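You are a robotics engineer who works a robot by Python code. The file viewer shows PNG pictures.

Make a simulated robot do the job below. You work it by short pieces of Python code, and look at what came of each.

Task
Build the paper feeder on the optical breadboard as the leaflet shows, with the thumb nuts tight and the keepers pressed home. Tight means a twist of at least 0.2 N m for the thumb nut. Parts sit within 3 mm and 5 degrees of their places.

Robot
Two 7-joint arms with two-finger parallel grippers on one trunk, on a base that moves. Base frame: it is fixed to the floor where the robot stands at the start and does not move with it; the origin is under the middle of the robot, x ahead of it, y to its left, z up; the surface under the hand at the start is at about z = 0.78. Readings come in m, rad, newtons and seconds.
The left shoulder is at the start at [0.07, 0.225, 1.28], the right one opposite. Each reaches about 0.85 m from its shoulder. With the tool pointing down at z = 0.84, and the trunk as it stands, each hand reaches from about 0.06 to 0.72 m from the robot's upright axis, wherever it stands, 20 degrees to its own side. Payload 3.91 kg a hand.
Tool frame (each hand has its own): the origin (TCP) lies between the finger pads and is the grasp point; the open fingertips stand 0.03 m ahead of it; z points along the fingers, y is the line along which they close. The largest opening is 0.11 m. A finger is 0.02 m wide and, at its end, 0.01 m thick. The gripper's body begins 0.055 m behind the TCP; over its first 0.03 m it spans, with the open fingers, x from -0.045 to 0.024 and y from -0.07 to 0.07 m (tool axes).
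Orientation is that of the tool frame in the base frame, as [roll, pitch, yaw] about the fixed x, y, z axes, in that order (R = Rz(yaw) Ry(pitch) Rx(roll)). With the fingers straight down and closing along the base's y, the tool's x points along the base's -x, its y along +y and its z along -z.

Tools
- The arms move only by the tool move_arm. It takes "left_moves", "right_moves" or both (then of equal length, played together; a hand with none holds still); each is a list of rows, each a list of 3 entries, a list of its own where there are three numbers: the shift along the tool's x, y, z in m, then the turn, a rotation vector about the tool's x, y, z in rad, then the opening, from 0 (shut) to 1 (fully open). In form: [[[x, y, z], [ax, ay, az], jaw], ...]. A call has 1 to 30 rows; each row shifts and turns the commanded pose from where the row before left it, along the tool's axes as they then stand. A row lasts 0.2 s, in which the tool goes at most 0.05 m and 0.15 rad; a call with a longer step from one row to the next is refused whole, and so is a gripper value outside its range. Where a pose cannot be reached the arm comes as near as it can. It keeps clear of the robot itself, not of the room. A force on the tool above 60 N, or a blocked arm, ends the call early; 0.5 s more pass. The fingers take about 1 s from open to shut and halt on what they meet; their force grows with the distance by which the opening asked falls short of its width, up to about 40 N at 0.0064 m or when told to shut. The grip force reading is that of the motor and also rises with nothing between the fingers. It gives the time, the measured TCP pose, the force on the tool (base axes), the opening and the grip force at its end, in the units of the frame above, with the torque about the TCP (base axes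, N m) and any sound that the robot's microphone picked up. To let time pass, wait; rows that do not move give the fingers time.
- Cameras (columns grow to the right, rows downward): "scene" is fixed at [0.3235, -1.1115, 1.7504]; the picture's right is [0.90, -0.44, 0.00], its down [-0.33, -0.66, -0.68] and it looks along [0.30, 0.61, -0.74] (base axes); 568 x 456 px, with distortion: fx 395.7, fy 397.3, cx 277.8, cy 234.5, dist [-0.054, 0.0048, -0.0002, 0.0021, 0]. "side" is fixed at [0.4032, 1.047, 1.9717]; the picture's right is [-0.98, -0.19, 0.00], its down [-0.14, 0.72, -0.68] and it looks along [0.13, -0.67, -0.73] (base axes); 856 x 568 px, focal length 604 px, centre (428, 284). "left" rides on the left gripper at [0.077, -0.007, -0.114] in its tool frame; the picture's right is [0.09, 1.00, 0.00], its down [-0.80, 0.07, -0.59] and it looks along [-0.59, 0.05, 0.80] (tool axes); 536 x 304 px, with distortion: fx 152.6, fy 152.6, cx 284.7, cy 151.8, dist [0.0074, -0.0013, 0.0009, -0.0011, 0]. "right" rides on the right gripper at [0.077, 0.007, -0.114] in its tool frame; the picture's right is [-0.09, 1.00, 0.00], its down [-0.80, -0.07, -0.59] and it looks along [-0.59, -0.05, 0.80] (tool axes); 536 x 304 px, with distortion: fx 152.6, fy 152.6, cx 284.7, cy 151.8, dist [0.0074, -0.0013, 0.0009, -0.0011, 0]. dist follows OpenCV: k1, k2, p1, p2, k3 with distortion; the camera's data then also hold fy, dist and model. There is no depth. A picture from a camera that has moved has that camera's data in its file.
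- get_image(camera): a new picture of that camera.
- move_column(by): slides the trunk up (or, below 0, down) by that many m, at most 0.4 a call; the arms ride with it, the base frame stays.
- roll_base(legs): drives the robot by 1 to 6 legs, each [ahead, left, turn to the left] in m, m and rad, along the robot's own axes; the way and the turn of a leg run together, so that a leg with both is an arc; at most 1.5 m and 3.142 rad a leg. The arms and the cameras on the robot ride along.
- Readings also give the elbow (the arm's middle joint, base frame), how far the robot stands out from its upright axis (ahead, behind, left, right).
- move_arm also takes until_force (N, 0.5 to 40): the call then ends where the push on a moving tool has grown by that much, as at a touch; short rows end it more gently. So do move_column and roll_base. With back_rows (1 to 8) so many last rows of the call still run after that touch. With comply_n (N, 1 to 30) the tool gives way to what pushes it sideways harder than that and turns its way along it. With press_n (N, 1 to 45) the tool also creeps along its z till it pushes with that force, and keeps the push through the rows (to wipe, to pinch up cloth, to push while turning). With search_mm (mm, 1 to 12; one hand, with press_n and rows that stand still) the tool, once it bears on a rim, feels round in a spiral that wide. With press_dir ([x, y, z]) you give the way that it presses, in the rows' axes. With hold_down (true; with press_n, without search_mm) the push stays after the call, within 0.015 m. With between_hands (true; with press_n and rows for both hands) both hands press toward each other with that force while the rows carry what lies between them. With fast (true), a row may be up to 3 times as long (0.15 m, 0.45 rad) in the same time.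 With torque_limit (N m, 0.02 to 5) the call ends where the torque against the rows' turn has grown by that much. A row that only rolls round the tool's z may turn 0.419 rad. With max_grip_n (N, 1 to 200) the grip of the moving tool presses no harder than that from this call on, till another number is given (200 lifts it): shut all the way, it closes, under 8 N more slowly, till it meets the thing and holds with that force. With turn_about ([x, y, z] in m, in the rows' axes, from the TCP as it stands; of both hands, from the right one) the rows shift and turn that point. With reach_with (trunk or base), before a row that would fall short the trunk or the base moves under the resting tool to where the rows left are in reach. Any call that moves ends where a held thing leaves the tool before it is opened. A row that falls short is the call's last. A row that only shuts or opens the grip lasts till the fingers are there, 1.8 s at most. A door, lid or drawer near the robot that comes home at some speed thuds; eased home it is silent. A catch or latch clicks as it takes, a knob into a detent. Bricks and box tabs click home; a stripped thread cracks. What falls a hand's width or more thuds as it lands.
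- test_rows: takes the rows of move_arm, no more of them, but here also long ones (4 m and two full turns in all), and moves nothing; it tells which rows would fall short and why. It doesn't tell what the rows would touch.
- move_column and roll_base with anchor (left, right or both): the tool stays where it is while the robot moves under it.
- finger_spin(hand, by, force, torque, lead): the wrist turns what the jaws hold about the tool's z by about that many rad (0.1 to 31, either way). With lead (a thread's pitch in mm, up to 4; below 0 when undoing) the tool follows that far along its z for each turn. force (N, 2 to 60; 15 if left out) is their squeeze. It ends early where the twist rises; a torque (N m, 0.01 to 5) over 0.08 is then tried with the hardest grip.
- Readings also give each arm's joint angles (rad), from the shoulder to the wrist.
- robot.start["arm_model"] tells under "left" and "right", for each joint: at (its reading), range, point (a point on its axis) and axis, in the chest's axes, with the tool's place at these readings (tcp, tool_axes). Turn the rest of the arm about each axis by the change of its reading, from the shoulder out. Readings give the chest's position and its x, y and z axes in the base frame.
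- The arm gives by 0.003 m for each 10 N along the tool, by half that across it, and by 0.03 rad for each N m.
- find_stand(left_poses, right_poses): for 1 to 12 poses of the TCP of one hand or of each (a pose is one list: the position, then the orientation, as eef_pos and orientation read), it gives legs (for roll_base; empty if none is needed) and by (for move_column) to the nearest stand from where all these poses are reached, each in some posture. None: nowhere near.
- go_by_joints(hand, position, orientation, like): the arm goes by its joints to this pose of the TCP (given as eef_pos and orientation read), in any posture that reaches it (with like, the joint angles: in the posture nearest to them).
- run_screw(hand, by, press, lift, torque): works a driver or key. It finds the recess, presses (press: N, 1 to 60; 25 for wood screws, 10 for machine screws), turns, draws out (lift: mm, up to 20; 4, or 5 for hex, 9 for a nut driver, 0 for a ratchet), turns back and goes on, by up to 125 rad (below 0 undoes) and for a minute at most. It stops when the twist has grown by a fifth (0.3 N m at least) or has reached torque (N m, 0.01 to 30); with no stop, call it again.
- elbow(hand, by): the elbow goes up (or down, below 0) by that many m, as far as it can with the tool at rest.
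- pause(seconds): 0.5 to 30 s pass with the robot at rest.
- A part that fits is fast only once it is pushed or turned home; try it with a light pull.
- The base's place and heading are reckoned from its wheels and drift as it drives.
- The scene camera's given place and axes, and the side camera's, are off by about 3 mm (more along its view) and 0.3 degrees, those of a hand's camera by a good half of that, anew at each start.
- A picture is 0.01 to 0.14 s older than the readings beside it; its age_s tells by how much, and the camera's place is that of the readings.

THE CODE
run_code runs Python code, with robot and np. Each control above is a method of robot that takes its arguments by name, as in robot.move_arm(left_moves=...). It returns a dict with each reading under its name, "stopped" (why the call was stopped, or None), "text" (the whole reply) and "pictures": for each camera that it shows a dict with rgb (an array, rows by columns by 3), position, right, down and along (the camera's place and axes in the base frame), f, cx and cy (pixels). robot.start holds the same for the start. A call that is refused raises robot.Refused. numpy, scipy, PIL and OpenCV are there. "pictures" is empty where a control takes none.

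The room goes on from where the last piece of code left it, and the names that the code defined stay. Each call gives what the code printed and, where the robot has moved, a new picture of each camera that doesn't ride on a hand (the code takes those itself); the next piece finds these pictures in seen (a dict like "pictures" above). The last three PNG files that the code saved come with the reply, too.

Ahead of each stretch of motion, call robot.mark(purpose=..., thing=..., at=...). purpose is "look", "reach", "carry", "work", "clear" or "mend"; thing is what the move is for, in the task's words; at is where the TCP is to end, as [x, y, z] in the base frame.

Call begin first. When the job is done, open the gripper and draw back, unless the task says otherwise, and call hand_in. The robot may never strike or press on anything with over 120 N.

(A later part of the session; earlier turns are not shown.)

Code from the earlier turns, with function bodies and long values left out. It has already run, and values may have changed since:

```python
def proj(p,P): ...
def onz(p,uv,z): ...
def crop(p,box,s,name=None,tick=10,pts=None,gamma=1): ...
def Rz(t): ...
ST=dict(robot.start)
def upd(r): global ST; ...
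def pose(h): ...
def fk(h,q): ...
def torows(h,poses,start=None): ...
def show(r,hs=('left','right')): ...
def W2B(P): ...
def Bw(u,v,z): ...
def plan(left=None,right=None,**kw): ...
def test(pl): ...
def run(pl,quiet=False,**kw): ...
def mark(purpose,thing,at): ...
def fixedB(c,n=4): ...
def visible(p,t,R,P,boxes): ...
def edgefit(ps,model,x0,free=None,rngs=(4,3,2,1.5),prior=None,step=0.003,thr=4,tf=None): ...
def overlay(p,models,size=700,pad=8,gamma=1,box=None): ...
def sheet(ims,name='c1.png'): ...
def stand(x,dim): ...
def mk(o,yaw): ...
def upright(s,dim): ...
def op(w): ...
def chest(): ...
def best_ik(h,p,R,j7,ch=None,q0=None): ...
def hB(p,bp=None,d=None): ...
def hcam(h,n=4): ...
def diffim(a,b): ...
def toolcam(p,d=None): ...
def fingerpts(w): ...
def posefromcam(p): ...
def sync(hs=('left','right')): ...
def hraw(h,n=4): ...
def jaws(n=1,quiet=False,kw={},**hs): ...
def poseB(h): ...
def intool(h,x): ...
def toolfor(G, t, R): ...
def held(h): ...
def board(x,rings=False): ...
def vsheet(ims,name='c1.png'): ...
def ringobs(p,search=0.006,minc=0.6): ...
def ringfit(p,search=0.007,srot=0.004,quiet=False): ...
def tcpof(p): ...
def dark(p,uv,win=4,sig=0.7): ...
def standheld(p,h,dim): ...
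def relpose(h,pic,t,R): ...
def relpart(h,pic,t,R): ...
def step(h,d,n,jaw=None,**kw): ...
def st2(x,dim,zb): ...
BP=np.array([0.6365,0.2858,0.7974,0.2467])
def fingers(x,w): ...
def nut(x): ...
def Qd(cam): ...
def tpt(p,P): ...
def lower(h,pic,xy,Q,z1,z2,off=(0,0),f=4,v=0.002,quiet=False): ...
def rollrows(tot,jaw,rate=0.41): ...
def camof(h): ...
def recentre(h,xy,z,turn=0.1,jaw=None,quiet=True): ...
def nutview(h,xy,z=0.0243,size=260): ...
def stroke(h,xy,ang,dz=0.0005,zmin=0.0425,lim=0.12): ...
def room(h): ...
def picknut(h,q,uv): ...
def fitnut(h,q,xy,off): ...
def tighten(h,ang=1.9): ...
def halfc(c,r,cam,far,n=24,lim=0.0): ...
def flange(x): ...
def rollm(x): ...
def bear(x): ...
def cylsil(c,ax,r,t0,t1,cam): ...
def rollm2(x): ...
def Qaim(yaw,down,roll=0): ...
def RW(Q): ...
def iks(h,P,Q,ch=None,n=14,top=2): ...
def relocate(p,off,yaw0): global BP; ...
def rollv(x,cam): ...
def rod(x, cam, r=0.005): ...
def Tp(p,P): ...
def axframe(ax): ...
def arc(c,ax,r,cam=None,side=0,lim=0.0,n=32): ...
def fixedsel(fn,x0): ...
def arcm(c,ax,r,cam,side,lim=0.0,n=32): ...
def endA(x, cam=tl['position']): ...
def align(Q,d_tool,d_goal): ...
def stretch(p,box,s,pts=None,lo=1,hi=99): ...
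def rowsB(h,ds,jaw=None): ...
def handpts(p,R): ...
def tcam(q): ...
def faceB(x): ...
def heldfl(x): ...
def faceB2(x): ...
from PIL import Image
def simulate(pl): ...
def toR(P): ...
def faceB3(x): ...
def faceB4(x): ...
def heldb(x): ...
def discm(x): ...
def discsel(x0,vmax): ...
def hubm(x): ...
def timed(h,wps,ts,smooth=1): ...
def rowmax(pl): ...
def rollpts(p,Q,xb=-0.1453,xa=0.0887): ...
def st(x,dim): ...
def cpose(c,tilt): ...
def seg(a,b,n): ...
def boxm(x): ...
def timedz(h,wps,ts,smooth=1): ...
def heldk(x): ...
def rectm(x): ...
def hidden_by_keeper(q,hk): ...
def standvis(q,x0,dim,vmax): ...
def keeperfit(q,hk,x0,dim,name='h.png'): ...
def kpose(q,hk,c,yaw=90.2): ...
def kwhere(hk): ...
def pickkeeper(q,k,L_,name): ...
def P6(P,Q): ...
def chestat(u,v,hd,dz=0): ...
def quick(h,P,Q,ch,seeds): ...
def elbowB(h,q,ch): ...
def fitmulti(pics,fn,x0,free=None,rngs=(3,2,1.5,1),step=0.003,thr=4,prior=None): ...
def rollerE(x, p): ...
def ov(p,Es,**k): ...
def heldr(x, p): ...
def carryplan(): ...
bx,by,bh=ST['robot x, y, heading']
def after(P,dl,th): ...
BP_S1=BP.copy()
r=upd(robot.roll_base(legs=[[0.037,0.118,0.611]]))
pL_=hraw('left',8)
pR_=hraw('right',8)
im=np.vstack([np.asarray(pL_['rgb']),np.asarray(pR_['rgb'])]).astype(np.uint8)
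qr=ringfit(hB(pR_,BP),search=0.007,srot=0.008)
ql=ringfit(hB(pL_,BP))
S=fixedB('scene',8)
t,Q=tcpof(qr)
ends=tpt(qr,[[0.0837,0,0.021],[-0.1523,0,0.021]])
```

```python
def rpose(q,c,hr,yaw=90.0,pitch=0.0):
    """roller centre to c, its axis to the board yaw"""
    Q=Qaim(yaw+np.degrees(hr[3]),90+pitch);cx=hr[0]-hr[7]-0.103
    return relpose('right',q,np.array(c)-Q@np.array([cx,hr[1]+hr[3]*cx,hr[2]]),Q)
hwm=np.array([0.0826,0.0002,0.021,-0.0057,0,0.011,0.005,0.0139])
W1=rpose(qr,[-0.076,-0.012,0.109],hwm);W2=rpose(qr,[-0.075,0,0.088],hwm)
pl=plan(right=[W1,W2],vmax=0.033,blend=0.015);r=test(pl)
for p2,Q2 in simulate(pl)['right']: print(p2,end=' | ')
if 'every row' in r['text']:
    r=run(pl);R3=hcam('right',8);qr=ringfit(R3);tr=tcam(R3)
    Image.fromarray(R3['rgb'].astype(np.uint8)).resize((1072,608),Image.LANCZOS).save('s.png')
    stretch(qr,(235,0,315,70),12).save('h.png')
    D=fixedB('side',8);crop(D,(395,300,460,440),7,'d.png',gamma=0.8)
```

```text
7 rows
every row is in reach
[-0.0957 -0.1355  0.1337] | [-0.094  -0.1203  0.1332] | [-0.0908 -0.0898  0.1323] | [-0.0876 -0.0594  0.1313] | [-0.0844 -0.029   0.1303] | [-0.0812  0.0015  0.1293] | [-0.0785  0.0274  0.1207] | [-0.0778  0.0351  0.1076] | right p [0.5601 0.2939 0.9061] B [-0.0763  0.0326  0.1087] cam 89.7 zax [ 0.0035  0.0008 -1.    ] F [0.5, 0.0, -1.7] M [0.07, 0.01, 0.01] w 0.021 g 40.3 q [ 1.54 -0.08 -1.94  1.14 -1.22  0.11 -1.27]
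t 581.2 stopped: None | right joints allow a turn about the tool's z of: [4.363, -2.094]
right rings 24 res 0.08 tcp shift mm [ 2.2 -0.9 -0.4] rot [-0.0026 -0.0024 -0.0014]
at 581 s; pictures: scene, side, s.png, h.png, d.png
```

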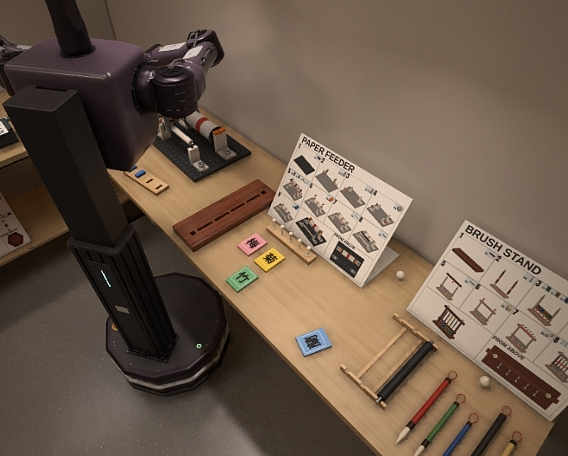

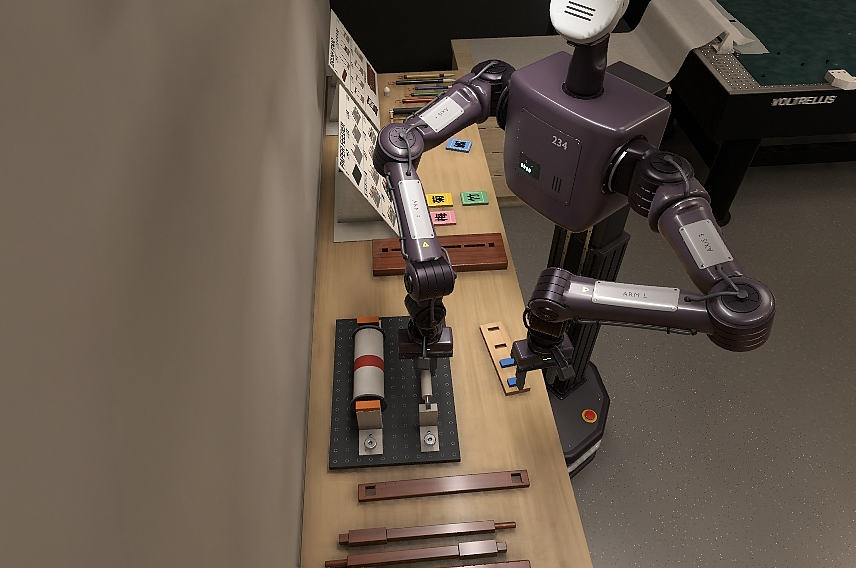

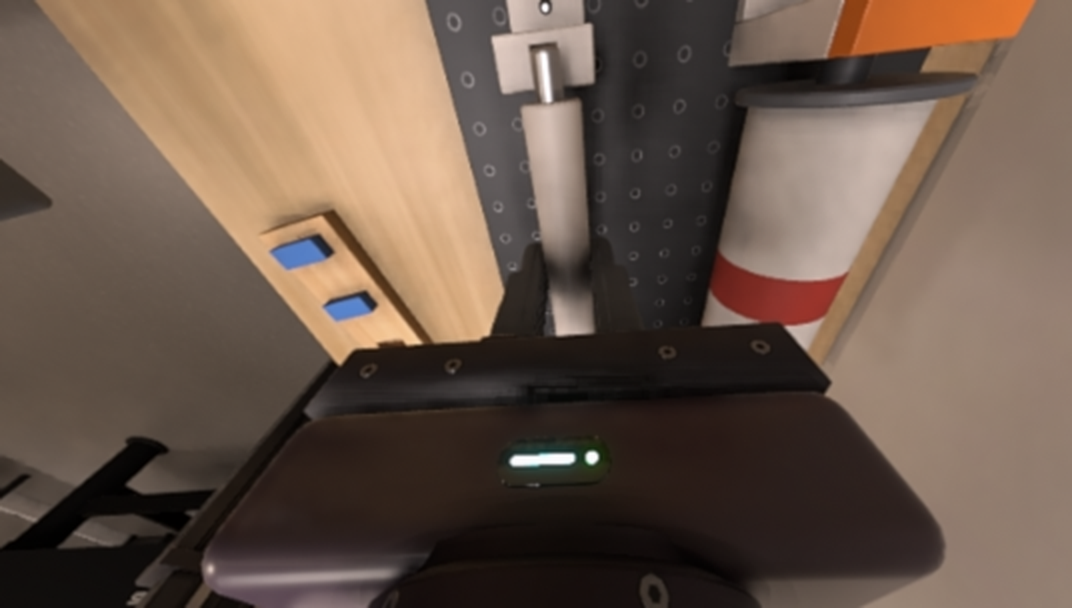

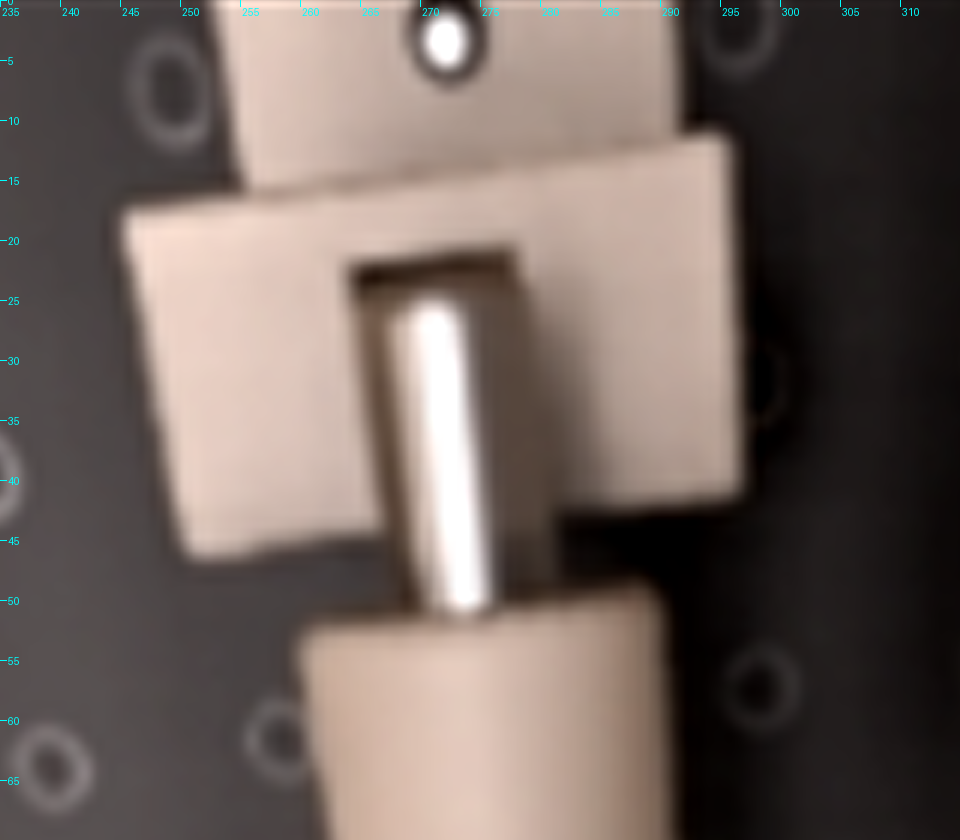

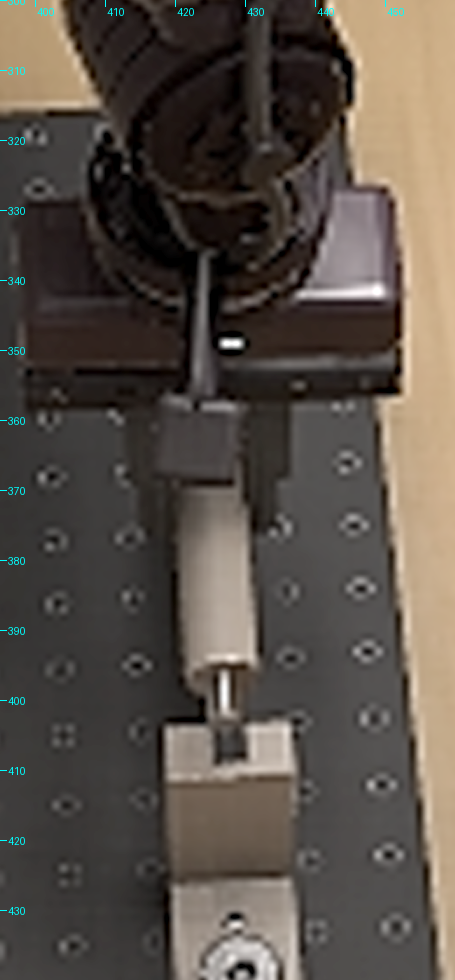

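```python
def topE(x,p):  # slot centre u, inner face v, yaw, z, W, T, slot w, slot d ; left stand
    w,T,pw,pd=x[4]/2,x[5],x[6]/2,x[7];C=[(-pw,0),(-w,0),(-w,T),(w,T),(w,0),(pw,0)];R=Rz(x[2]);P=[np.array([x[0],x[1],x[3]])+R@np.array([a,b,0]) for a,b in C+[(-pw,pd),(pw,pd)]]
    return [(P[i],P[i+1]) for i in range(5)]+[(P[6],P[7])]
xt=fitmulti([qr],topE,[-0.075,0.105,0,0.072,0.0375,0.018,0.011,0.014],free=[0,1,2,4,5,7],step=0.001,rngs=(3,2,1.5,1))
hw=fitmulti([tr],heldr,hwm,free=[0,1,3,7],step=0.0015,rngs=(2,1.5,1))
def rends(q,hr):
    b=hr[0]-hr[7];return tpt(q,[[x,hr[1]+hr[3]*x,hr[2]] for x in (b+0.015,b,b-0.103,b-0.206,b-0.221)])
print(rends(qr,hw));print(rends(qr,hwm))
ov(qr,[topE(xt,qr)],box=(235,0,315,70),size=960).save('h.png')
print('slot px corners',onz(qr,np.array([[264.1,21.8],[278.2,20.4]]),0.072))
S=fixedB('scene',8);crop(S,(175,130,215,175),20,'d.png',pts=proj(S,np.r_[rends(qr,hw)[3:],[[-0.075,-0.119,0.072]]]),gamma=0.8)
```

```text
fit [-0.0749  0.1053 -0.0028  0.072   0.0376  0.0172  0.011   0.0139] n 105 med 0.13
fit [ 0.0826 -0.      0.021  -0.0015  0.      0.011   0.005   0.0139] n 132 med 0.13
[[-0.0736  0.1165  0.0882]
 [-0.0737  0.1015  0.0882]
 [-0.0741 -0.0015  0.0883]
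 [-0.0744 -0.1045  0.0883]
 [-0.0745 -0.1195  0.0883]]
[[-0.0737  0.1166  0.0882]
 [-0.0737  0.1016  0.0882]
 [-0.0737 -0.0014  0.0883]
 [-0.0736 -0.1044  0.0883]
 [-0.0736 -0.1194  0.0884]]
slot px corners [[-0.0801  0.1193  0.072 ]
 [-0.0694  0.1191  0.072 ]]
at 581 s; pictures: h.png, d.png
```

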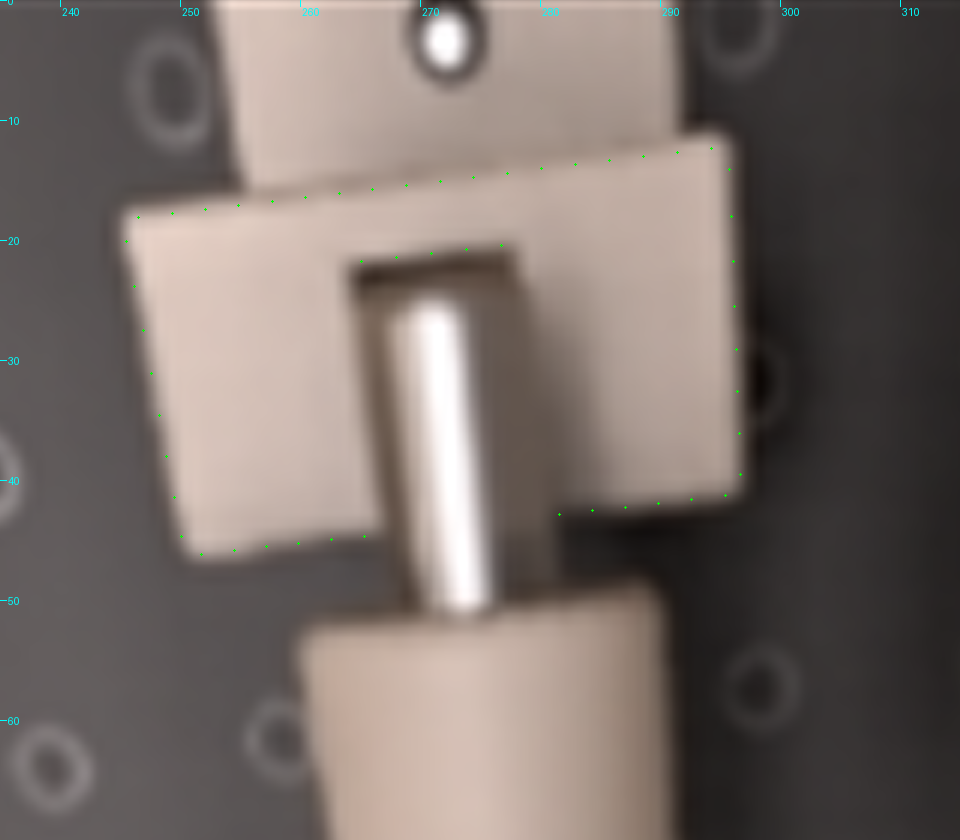

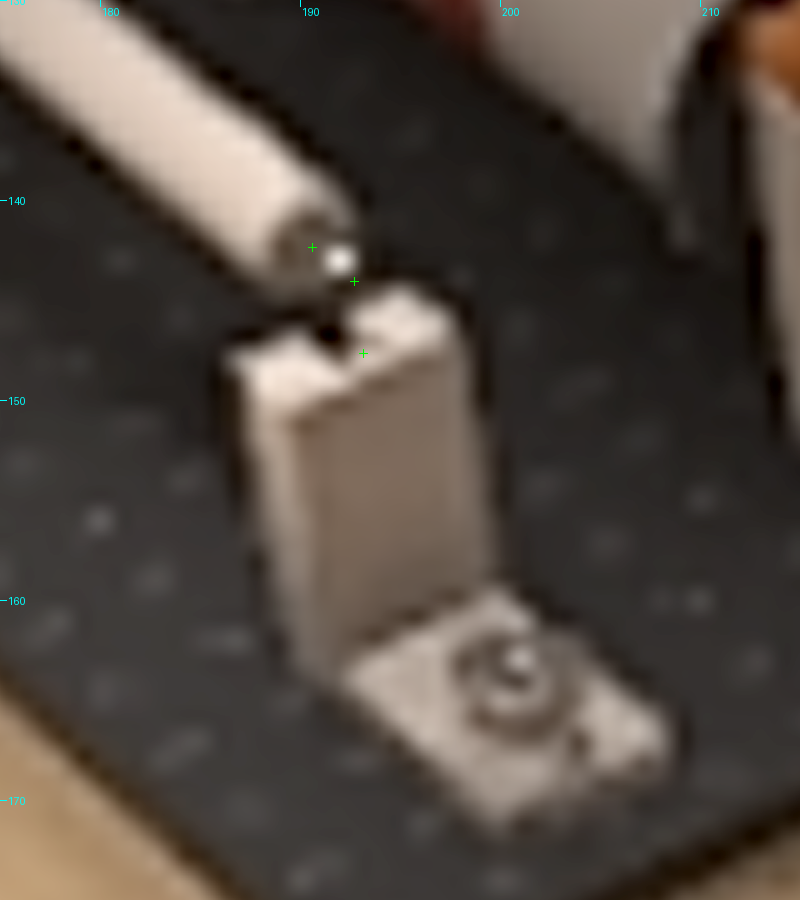

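```python
hwm=np.array([0.0826,0.0001,0.021,-0.0035,0,0.011,0.005,0.0139])
a=rpose(qr,[-0.0748,0.0001,0.0795],hwm)
r=run({'right_moves':torows('right',seg(pose('right'),a,2))},quiet=True)
R3=hcam('right',8);qr=ringfit(R3);print(rends(qr,hwm))
xt=fitmulti([qr],topE,xt,free=[0,1,2],step=0.001,rngs=(2,1.5,1))
stretch(qr,(235,0,315,70),12).save('h.png')
```

```text
right rings 23 res 0.08 tcp shift mm [ 2.  -0.5  1.4] rot [-0.0014 -0.0021 -0.0008]
[[-0.0758  0.1187  0.0793]
 [-0.0759  0.1037  0.0793]
 [-0.076   0.0007  0.0789]
 [-0.0762 -0.1023  0.0784]
 [-0.0762 -0.1173  0.0784]]
fit [-0.075   0.1054 -0.0088  0.072   0.0376  0.0172  0.011   0.0139] n 101 med 0.13
at 583 s; pictures: scene, side, h.png
```

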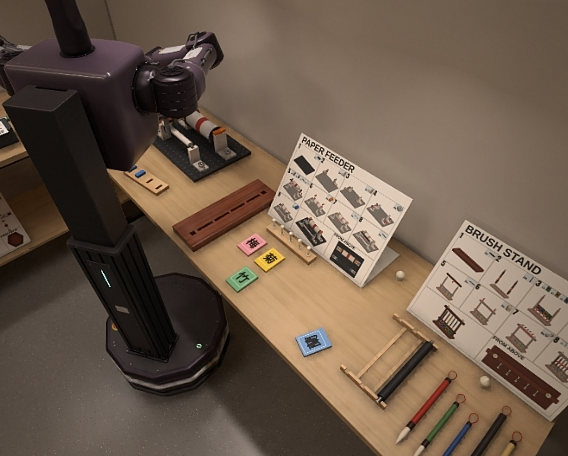

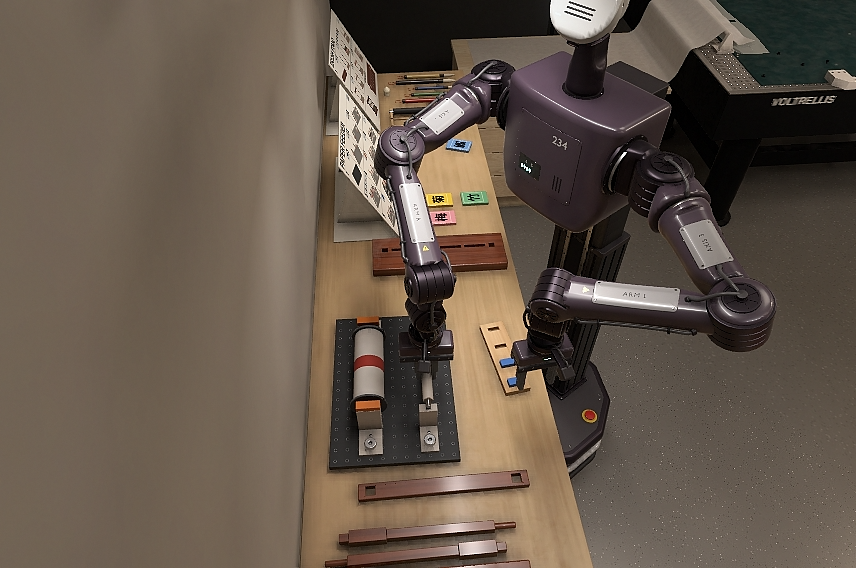

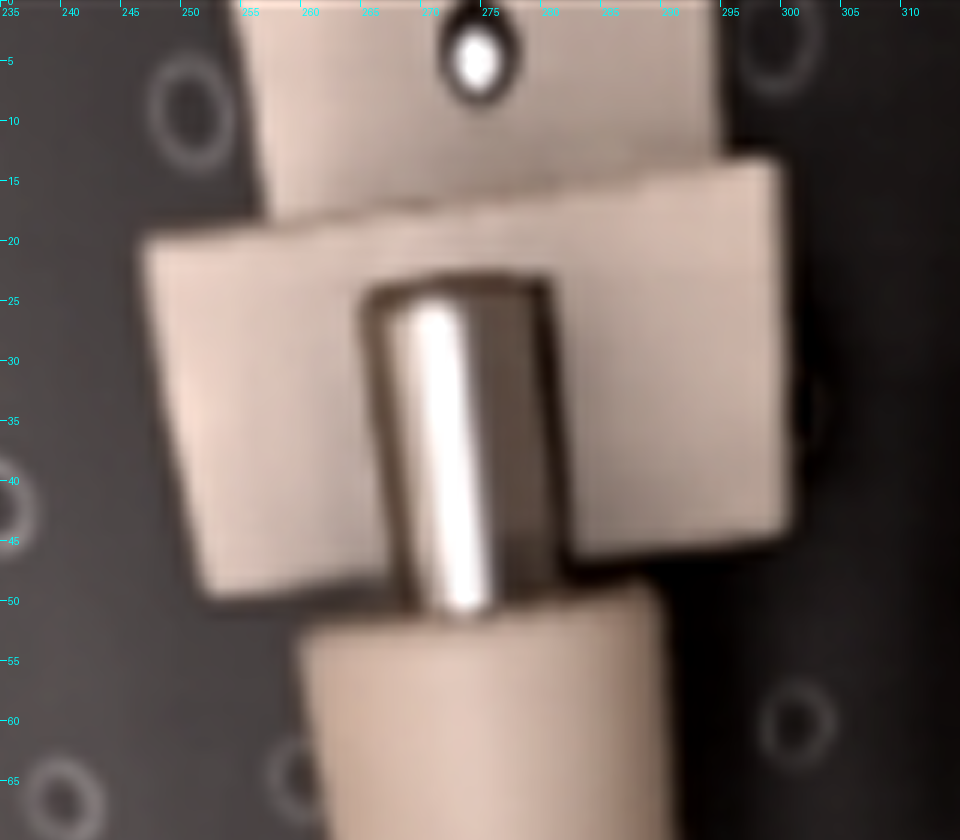

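```python
ds=[[0.0011,-0.0005,-0.0015]]+[[0,0,-0.002]]*3+[[0,0,-0.005]]*6+[[0,0,-0.003]]+[[0,0,-0.0015]]*6
r=run({'right_moves':rowsB('right',ds)},until_force=5)
R3=hcam('right',8);qr=ringfit(R3);print(rends(qr,hwm))
stretch(qr,(225,0,325,70),10).save('h.png')
S=fixedB('scene',8);crop(S,(165,115,225,175),14,'d.png',gamma=0.8)
```

```text
right p [0.5585 0.2962 0.8521] B [-0.0774  0.0352  0.0547] cam 89.9 zax [-0.0016 -0.0045 -1.    ] F [0.1, -0.5, -0.6] M [0.14, 0.03, 0.05] w 0.021 g 39.8 q [ 1.43 -0.13 -2.01  1.01 -1.14  0.1  -1.33]
t 586.8 stopped: stopped in row 17 (right hand): the force on the tool changed by as much as was asked; the commanded pose now lies on the row's line, as far along as the tool got | right joints allow a turn about the tool's z of: [4.712, -2.094] stopped in row 17 (right hand): the force on the tool changed by as much as was asked; the commanded pose now lies on the row's line, as far along as the tool got
right rings 24 res 0.09 tcp shift mm [ 3.  -0.7  0.9] rot [-0.0018 -0.0017 -0.0017]
[[-0.0753  0.1176  0.0332]
 [-0.0753  0.1026  0.0333]
 [-0.075  -0.0004  0.0338]
 [-0.0747 -0.1034  0.0343]
 [-0.0746 -0.1184  0.0344]]
at 587 s; pictures: scene, side, h.png, d.png
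```

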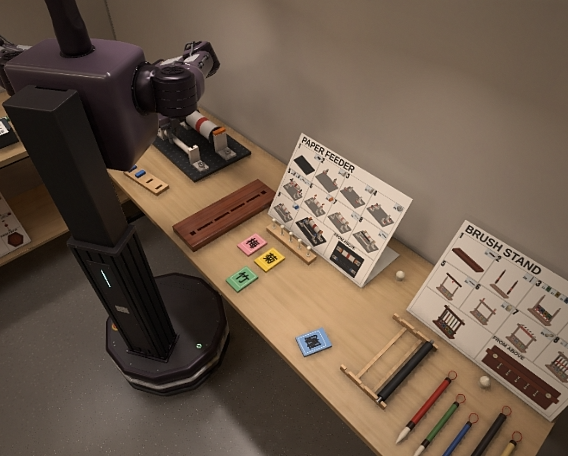

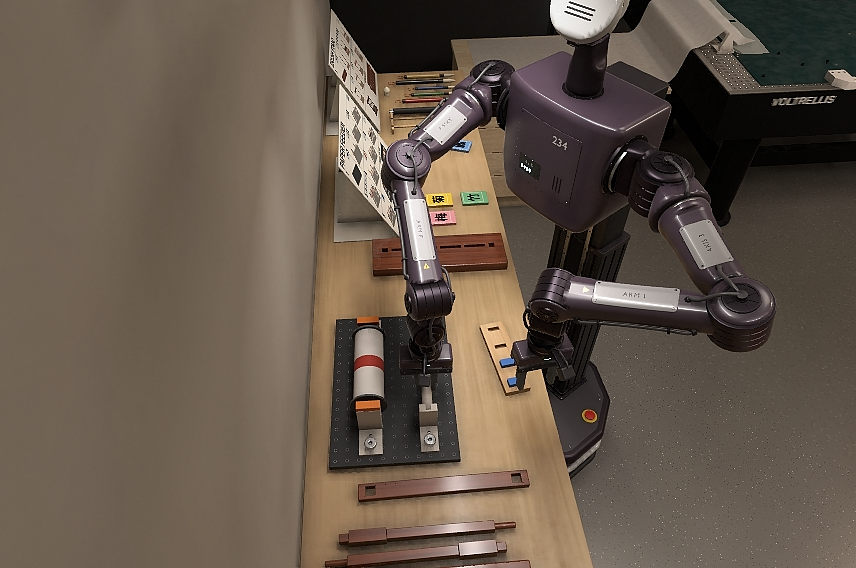

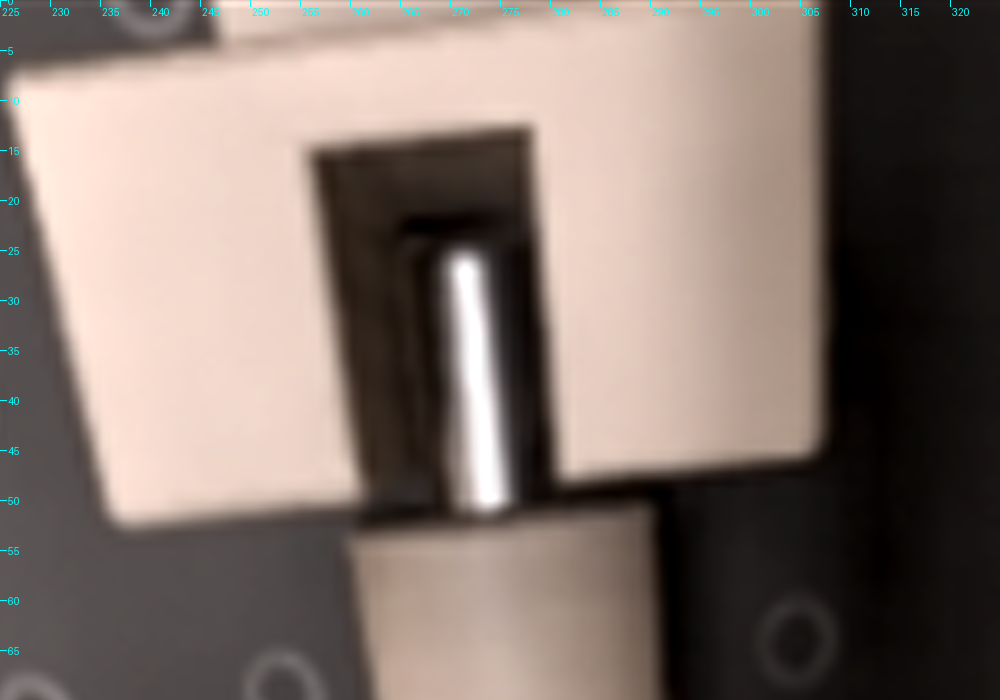

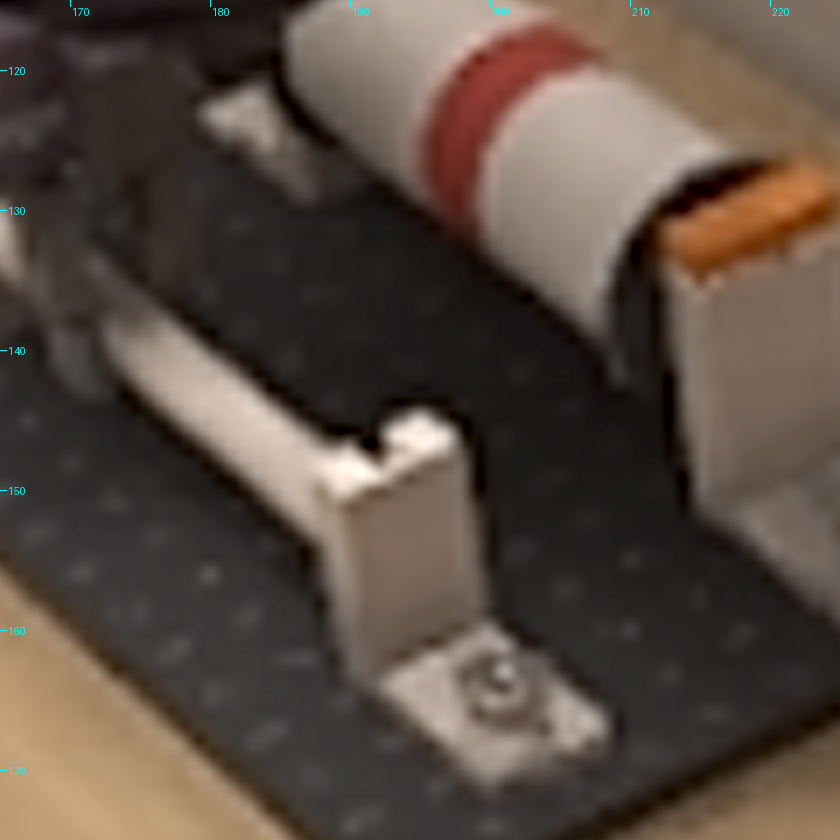

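```python
pR,QR=poseB('right');mark('clear','white roller',Bw(*(pR+[0,0,0.075])));r=jaws(right=op(0.04),quiet=True);print(ST['right_grip_width'])
pl=plan(right=[(Bw(*(pR+[0,0,0.06])),None,None),(Bw(-0.095,-0.06,0.136),RW(Qd(87)),None),(Bw(-0.11,-0.14,0.136),RW(Qd(83)),None)],vmax=0.036,blend=0.025);r=test(pl)
for p2,Q2 in simulate(pl)['right']: print(p2,end=' | ')
if 'every row' in r['text']:
    mark('reach','black roller',Bw(-0.102,-1.171,0.022));r=run(pl,quiet=True)
    BP_S2=BP.copy()
    r=upd(robot.roll_base(legs=[[-0.037,-0.118,-0.611]]));show(r);print(ST['robot x, y, heading'])
    BP=BP_S1.copy();pL_=hraw('left',8);relocate(pL_,np.array([0.0023,-0.0021,0]),-0.0037)
    ql=ringfit(hB(pL_,BP));print(poseB('right')[0],W2B([*ST['robot x, y, heading'][:2],0]))
    Image.fromarray(pL_['rgb'].astype(np.uint8)).resize((1072,608),Image.LANCZOS).save('h.png')
```

```text
0.0399
8 rows
every row is in reach
[-0.0787  0.0364  0.054 ] | [-0.0785  0.036   0.0711] | [-0.0787  0.0324  0.1033] | [-0.0826  0.0099  0.1196] | [-0.0884 -0.023   0.1273] | [-0.0943 -0.056   0.1341] | [-0.1005 -0.0895  0.136 ] | [-0.1068 -0.1232  0.136 ] | [-0.11  -0.14   0.136] | left p [0.5772 0.0807 0.9324] B [-0.1086 -0.1789  0.135 ] cam 65.8 zax [ 0.0029  0.0015 -1.    ] F [1.0, 0.9, -0.2] M [-0.01, -0.01, 0.0] w 0.0557 g 0.1 q [ 1.46  1.11 -1.82  2.2  -1.31 -0.25  0.62]
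right p [ 0.6751 -0.2077  0.9351] B [-0.0794 -0.482   0.1377] cam 48.7 zax [ 0.0032  0.0073 -1.    ] F [0.6, -0.6, 0.0] M [0.03, -0.02, -0.01] w 0.0399 g 0.1 q [ 1.6   0.44 -1.94  1.99 -1.23 -0.12 -0.88]
t 592.1 stopped: None | 
[0.3039, -0.2358, 0.253]
left rings 20 res 0.08 tcp shift mm [ 4.1 -1.9 -0.8] rot [ 0.0009 -0.0012 -0.0033]
BP [0.6359 0.284  0.7974 0.2477]
left rings 20 res 0.08 tcp shift mm [ 2.3 -2.  -0.8] rot [ 0.0002 -0.0008 -0.0036]
[-0.0826 -0.4863  0.1377] [-0.4494 -0.4225 -0.7974]
at 592 s; pictures: scene, side, h.png
```

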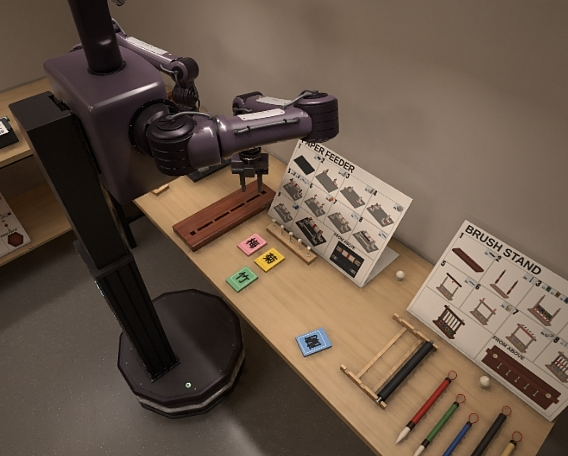

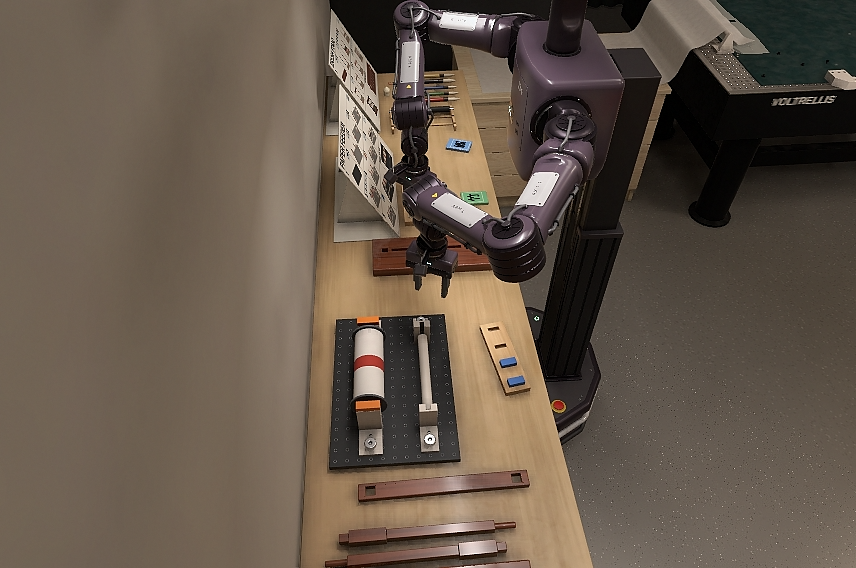

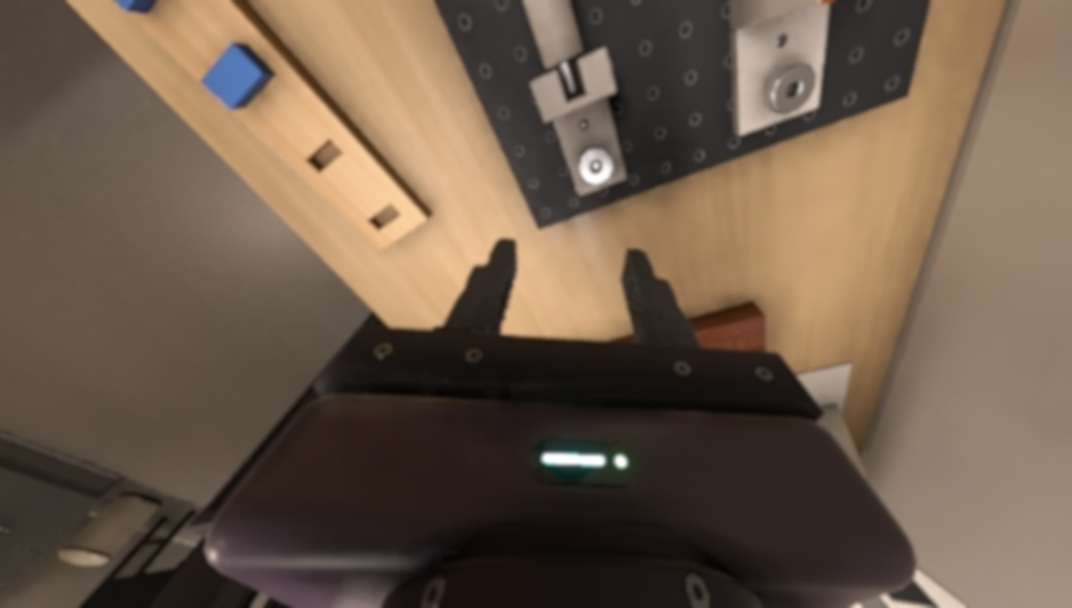

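```python
hb=np.array([-0.104,-1.172,0.046])
pl=plan(right=[(Bw(-0.115,-0.66,0.135),RW(Qd(38)),None),(Bw(-0.12,-1.02,0.115),RW(Qd(8)),None),(Bw(*(hb+[-0.003,0.012,0.03])),RW(Qd(1.2)),None),(Bw(*hb),RW(Qd(1.2)),op(0.04))],vmax=0.046,blend=0.03);r=test(pl)
pl_=dict(right_moves=pl['right_moves']+[[[0,0,0.025],[0,0,0],op(0.04)]]);r2=test(pl_)
if 'every row' in r2['text']:
    r=run(pl)
    R2=hcam('right',8);R2['mask']=lambda uv:(uv[:,1]<115)|((uv[:,0]>270)&(uv[:,0]<298)&(uv[:,1]<163))
    xk2=fitmulti([R2],rollerE,[-0.1366,-1.171,0.0,0.022,0,0.011,0.1038,0.005,0.118],free=[0,1,2,3],rngs=(5,3,2,1.5,1))
    t2,Q2=tcpof(R2);print(t2,Q2.T@(xk2[:3]-t2))
    ov(R2,[rollerE(xk2,R2)],box=(220,0,340,175),size=900,gamma=0.8).save('h.png')
```

```text
17 rows
every row is in reach
18 rows
every row is in reach
right p [ 0.8248 -0.8753  0.8401] B [-0.1011 -1.1702  0.0427] cam 1.5 zax [-0.0002  0.0006 -1.    ] F [-0.6, 0.4, 1.0] M [0.0, 0.0, 0.0] w 0.0399 g 0.1 q [ 1.12  1.04 -2.28  0.3  -0.74  0.88 -1.83]
t 596.8 stopped: None | right joints allow a turn about the tool's z of: [4.887, -1.396]
fit [-0.136  -1.1699 -0.0025  0.0262  0.      0.011   0.1038  0.005   0.118 ] n 95 med 0.11
[-0.1011 -1.168   0.0444] [-0.0348  0.0011  0.047 ]
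at 597 s; pictures: scene, side, h.png
```

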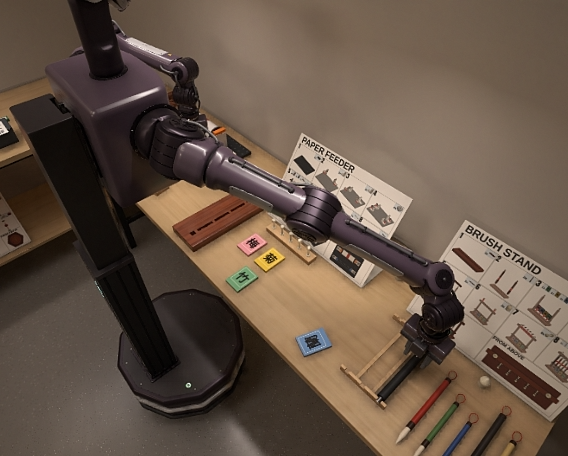

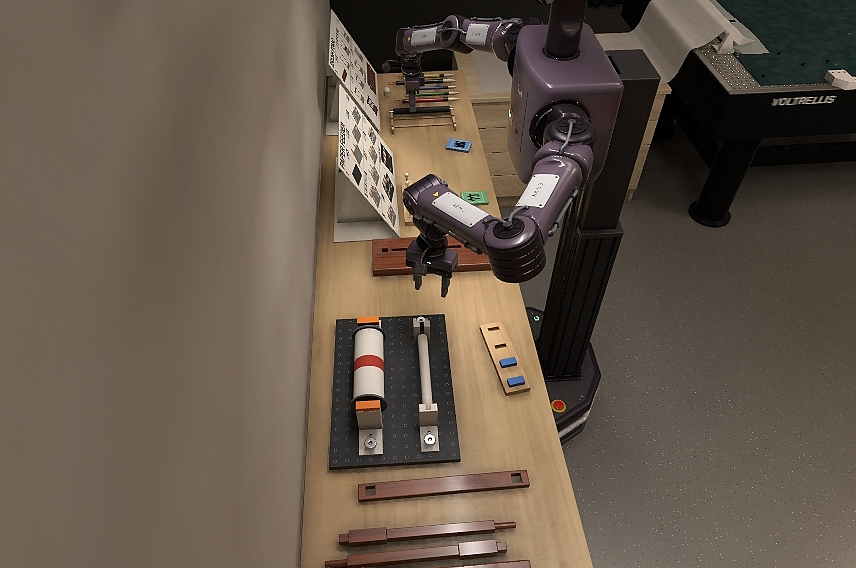

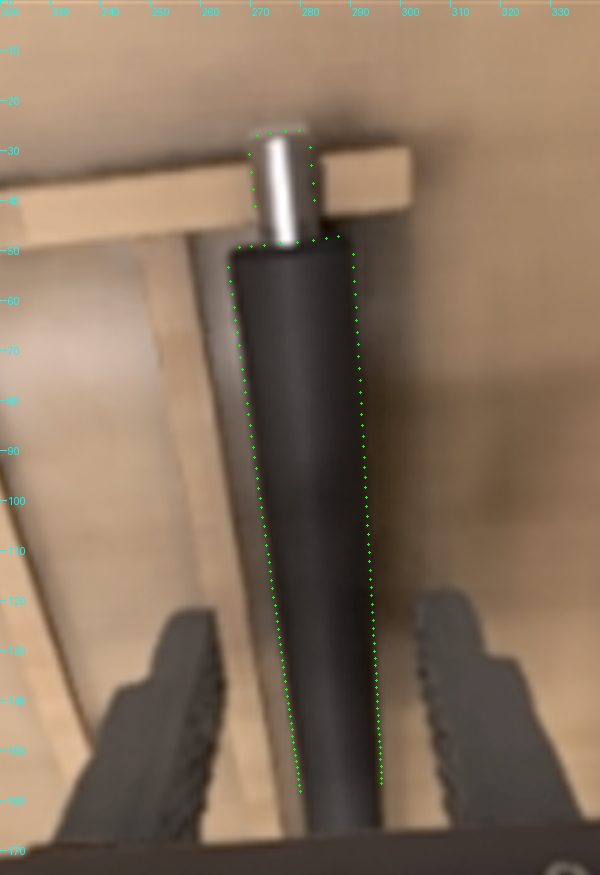

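```python
j=op(0.037)
r=run({'right_moves':[[[0,0.001,0.008],[0,0,0],j],[[0,0,0.01],[0,0,0],j],[[0,0,0.0055],[0,0,0],j]]},quiet=True);r=jaws(right=0.0)
R3=hcam('right',8);tr=tcam(R3)
hb_=fitmulti([tr],heldr,hwm,free=[0,1,2,3,7],step=0.0015)
pl=carryplan();r=test(pl)
if 'every row' in r['text'] and 0.019<ST['right_grip_width']<0.024:
    mark('carry','black roller',Bw(-0.075,0.035,0.077));r=run(pl)
    R3=hcam('right',8);tr=tcam(R3);hb_=fitmulti([tr],heldr,hb_,free=[0,1,2,3,7],step=0.0015)
    ov(tr,[heldr(hb_,tr)],box=(240,0,325,170),size=1000).save('h.png')
```

```text
right p [ 0.8227 -0.8769  0.8179] B [-0.1036 -1.1713  0.0205] cam 1.4 zax [-0.0066  0.005  -1.    ] F [-0.9, 0.3, 0.7] M [0.04, -0.05, 0.02] w 0.0208 g 39.7 q [ 0.98  0.99 -2.37  0.21 -0.47  0.99 -1.57]
t 599.0 stopped: None | right joints allow a turn about the tool's z of: [4.538, -1.571]
fit [ 0.084  -0.0002  0.0243  0.0077  0.      0.011   0.005   0.0142] n 115 med 0.13
19 rows
every row is in reach
right p [ 0.6969 -0.2072  0.929 ] B [-0.0613 -0.4912  0.1316] cam 54.7 zax [ 0.0074 -0.0018 -1.    ] F [-0.7, 0.1, -1.9] M [0.05, -0.03, -0.01] w 0.0208 g 40.1 q [ 1.59  0.45 -1.93  1.92 -1.23 -0.11 -1.07]
t 604.1 stopped: None | right joints allow a turn about the tool's z of: [4.014, -2.269]
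fit [ 0.0835 -0.0003  0.025   0.0099  0.      0.011   0.005   0.0136] n 136 med 0.12
at 604 s; pictures: scene, side, h.png
```

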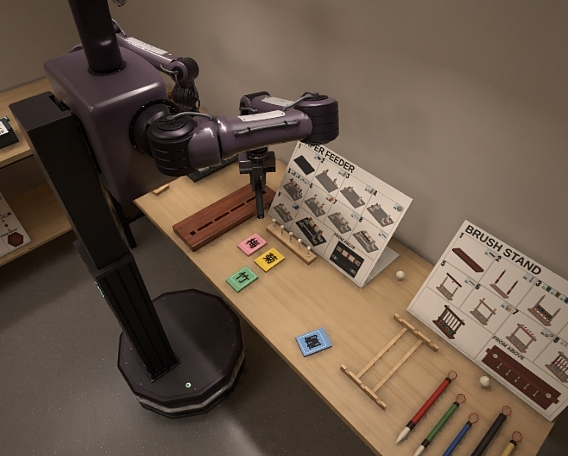

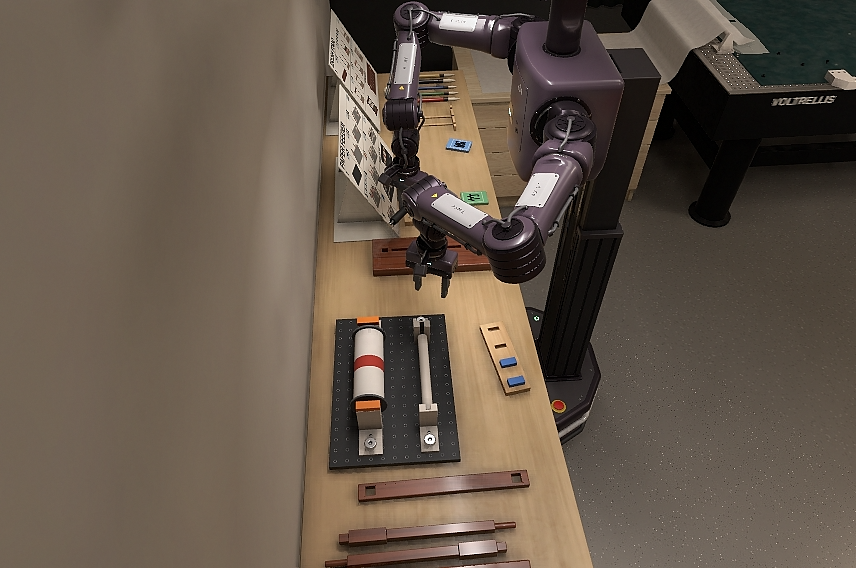

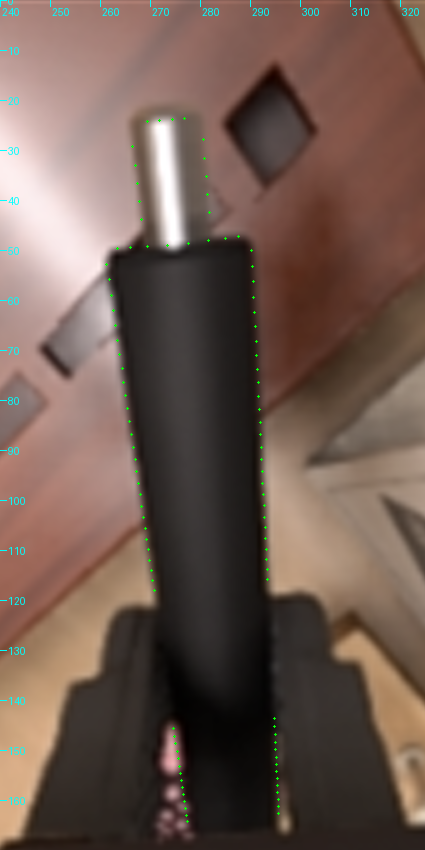

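```python
hb2=fitmulti([tr],heldr,np.r_[hb_[:2],0.0215,hb_[3:]],free=[0,1,3,5,7],step=0.0015)
r=upd(robot.roll_base(legs=[[0.037,0.118,0.611]]));show(r);print(ST['robot x, y, heading'])
BP=BP_S2.copy();pL_=hraw('left',8);relocate(pL_,np.array([0.003,-0.001,0]),-0.003)
R3=hcam('right',8);qr=ringfit(R3,srot=0.008);tr=tcam(R3);ql=ringfit(hB(pL_,BP))
hb3=fitmulti([tr],heldr,hb2,free=[0,1,3,5,7],step=0.0015,thr=2.5);print(rends(qr,hb2))
ov(tr,[heldr(hb3,tr)],box=(240,0,325,170),size=1000,gamma=0.7).save('h.png')
```

```text
fit [ 0.0833 -0.0001  0.0215  0.0107  0.      0.0107  0.005   0.0133] n 136 med 0.12
left p [0.3263 0.2997 0.9333] B [-0.2963  0.0911  0.1359] cam 98.7 zax [ 0.0018  0.0051 -1.    ] F [-0.7, 0.7, -0.2] M [0.01, 0.02, 0.01] w 0.0557 g 0.1 q [ 1.46  1.11 -1.81  2.2  -1.32 -0.25  0.62]
right p [0.5869 0.1272 0.9274] B [-0.086 -0.14   0.13 ] cam 88.5 zax [ 0.0115  0.0016 -0.9999] F [-0.5, 0.1, -2.1] M [0.05, 0.04, 0.03] w 0.0208 g 40.0 q [ 1.59  0.45 -1.93  1.92 -1.24 -0.11 -1.07]
t 606.3 stopped: None | 
[0.2691, -0.1131, 0.843]
left rings 28 res 0.14 tcp shift mm [ 3.6 -0.7  0. ] rot [-0.0043 -0.001  -0.0059]
BP [0.6414 0.2802 0.7974 0.2343]
right rings 24 res 0.1 tcp shift mm [ 4.9 -2.1 -0. ] rot [-0.0031 -0.0002 -0.0001]
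left rings 28 res 0.14 tcp shift mm [ 3.  -1.1  0. ] rot [-0.0037 -0.0009 -0.0029]
fit [0.0831 0.     0.0215 0.0071 0.     0.0108 0.005  0.0131] n 128 med 0.13
[[-0.0822 -0.0516  0.1097]
 [-0.0825 -0.0666  0.1098]
 [-0.0847 -0.1696  0.1103]
 [-0.0869 -0.2726  0.1107]
 [-0.0873 -0.2876  0.1108]]
at 606 s; pictures: scene, side, h.png
```

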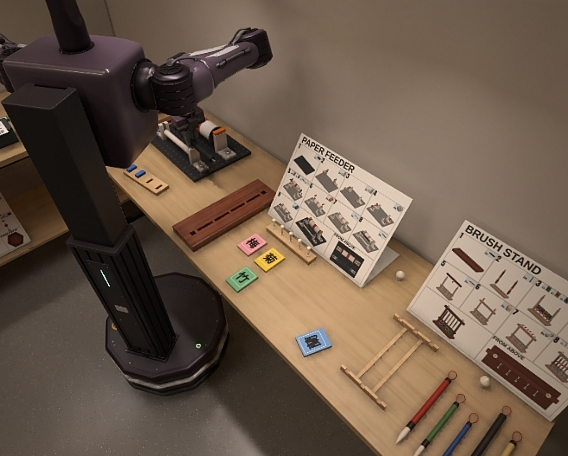

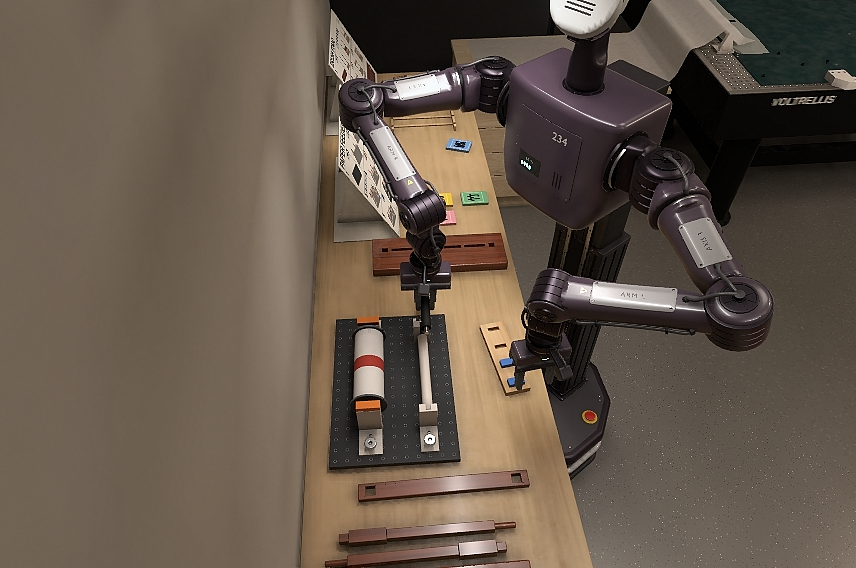

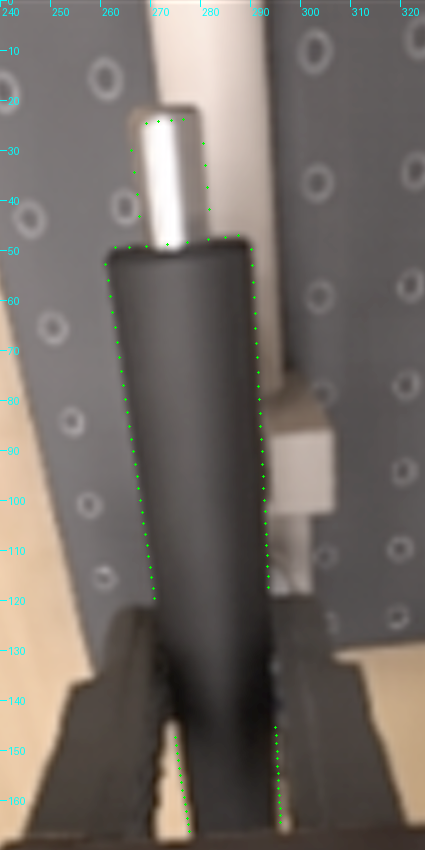

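```python
hbm=np.array([0.0832,0.0,0.0215,0.0078,0,0.011,0.005,0.0139])
W1=rpose(qr,[-0.076,-0.012,0.107],hbm);W2=rpose(qr,[-0.075,0,0.088],hbm)
pl=plan(right=[W1,W2],vmax=0.033,blend=0.015);r=test(pl)
if 'every row' in r['text']:
    r=run(pl);R3=hcam('right',8);qr=ringfit(R3);tr=tcam(R3)
    xt=fitmulti([qr],topE,[-0.075,0.1053,0,0.072,0.0376,0.0172,0.011,0.0139],free=[0,1,2],step=0.001,rngs=(3,2,1.5,1));print(rends(qr,hbm))
    stretch(qr,(235,0,315,70),12).save('h.png')
    S=fixedB('scene',8);crop(S,(175,130,215,175),20,'d.png',pts=proj(S,np.r_[rends(qr,hbm)[3:],[[-0.075,-0.119,0.072]]]),gamma=0.8)
```

```text
7 rows
every row is in reach
right p [0.555  0.2971 0.9067] B [-0.0801  0.0365  0.1093] cam 90.4 zax [ 0.0052 -0.0018 -1.    ] F [0.7, -0.3, -2.0] M [0.07, 0.03, 0.02] w 0.0208 g 39.6 q [ 1.57 -0.09 -1.97  1.16 -1.2   0.15 -1.26]
t 608.7 stopped: None | right joints allow a turn about the tool's z of: [4.363, -2.094]
right rings 24 res 0.08 tcp shift mm [ 5.6 -0.8  1.3] rot [-0.0017 -0.0025  0.0013]
fit [-0.0747  0.1054 -0.0027  0.072   0.0376  0.0172  0.011   0.0139] n 98 med 0.13
[[-0.0755  0.1195  0.0892]
 [-0.0755  0.1045  0.0892]
 [-0.0754  0.0015  0.0895]
 [-0.0753 -0.1015  0.0897]
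 [-0.0753 -0.1165  0.0898]]
at 609 s; pictures: scene, side, h.png, d.png
```

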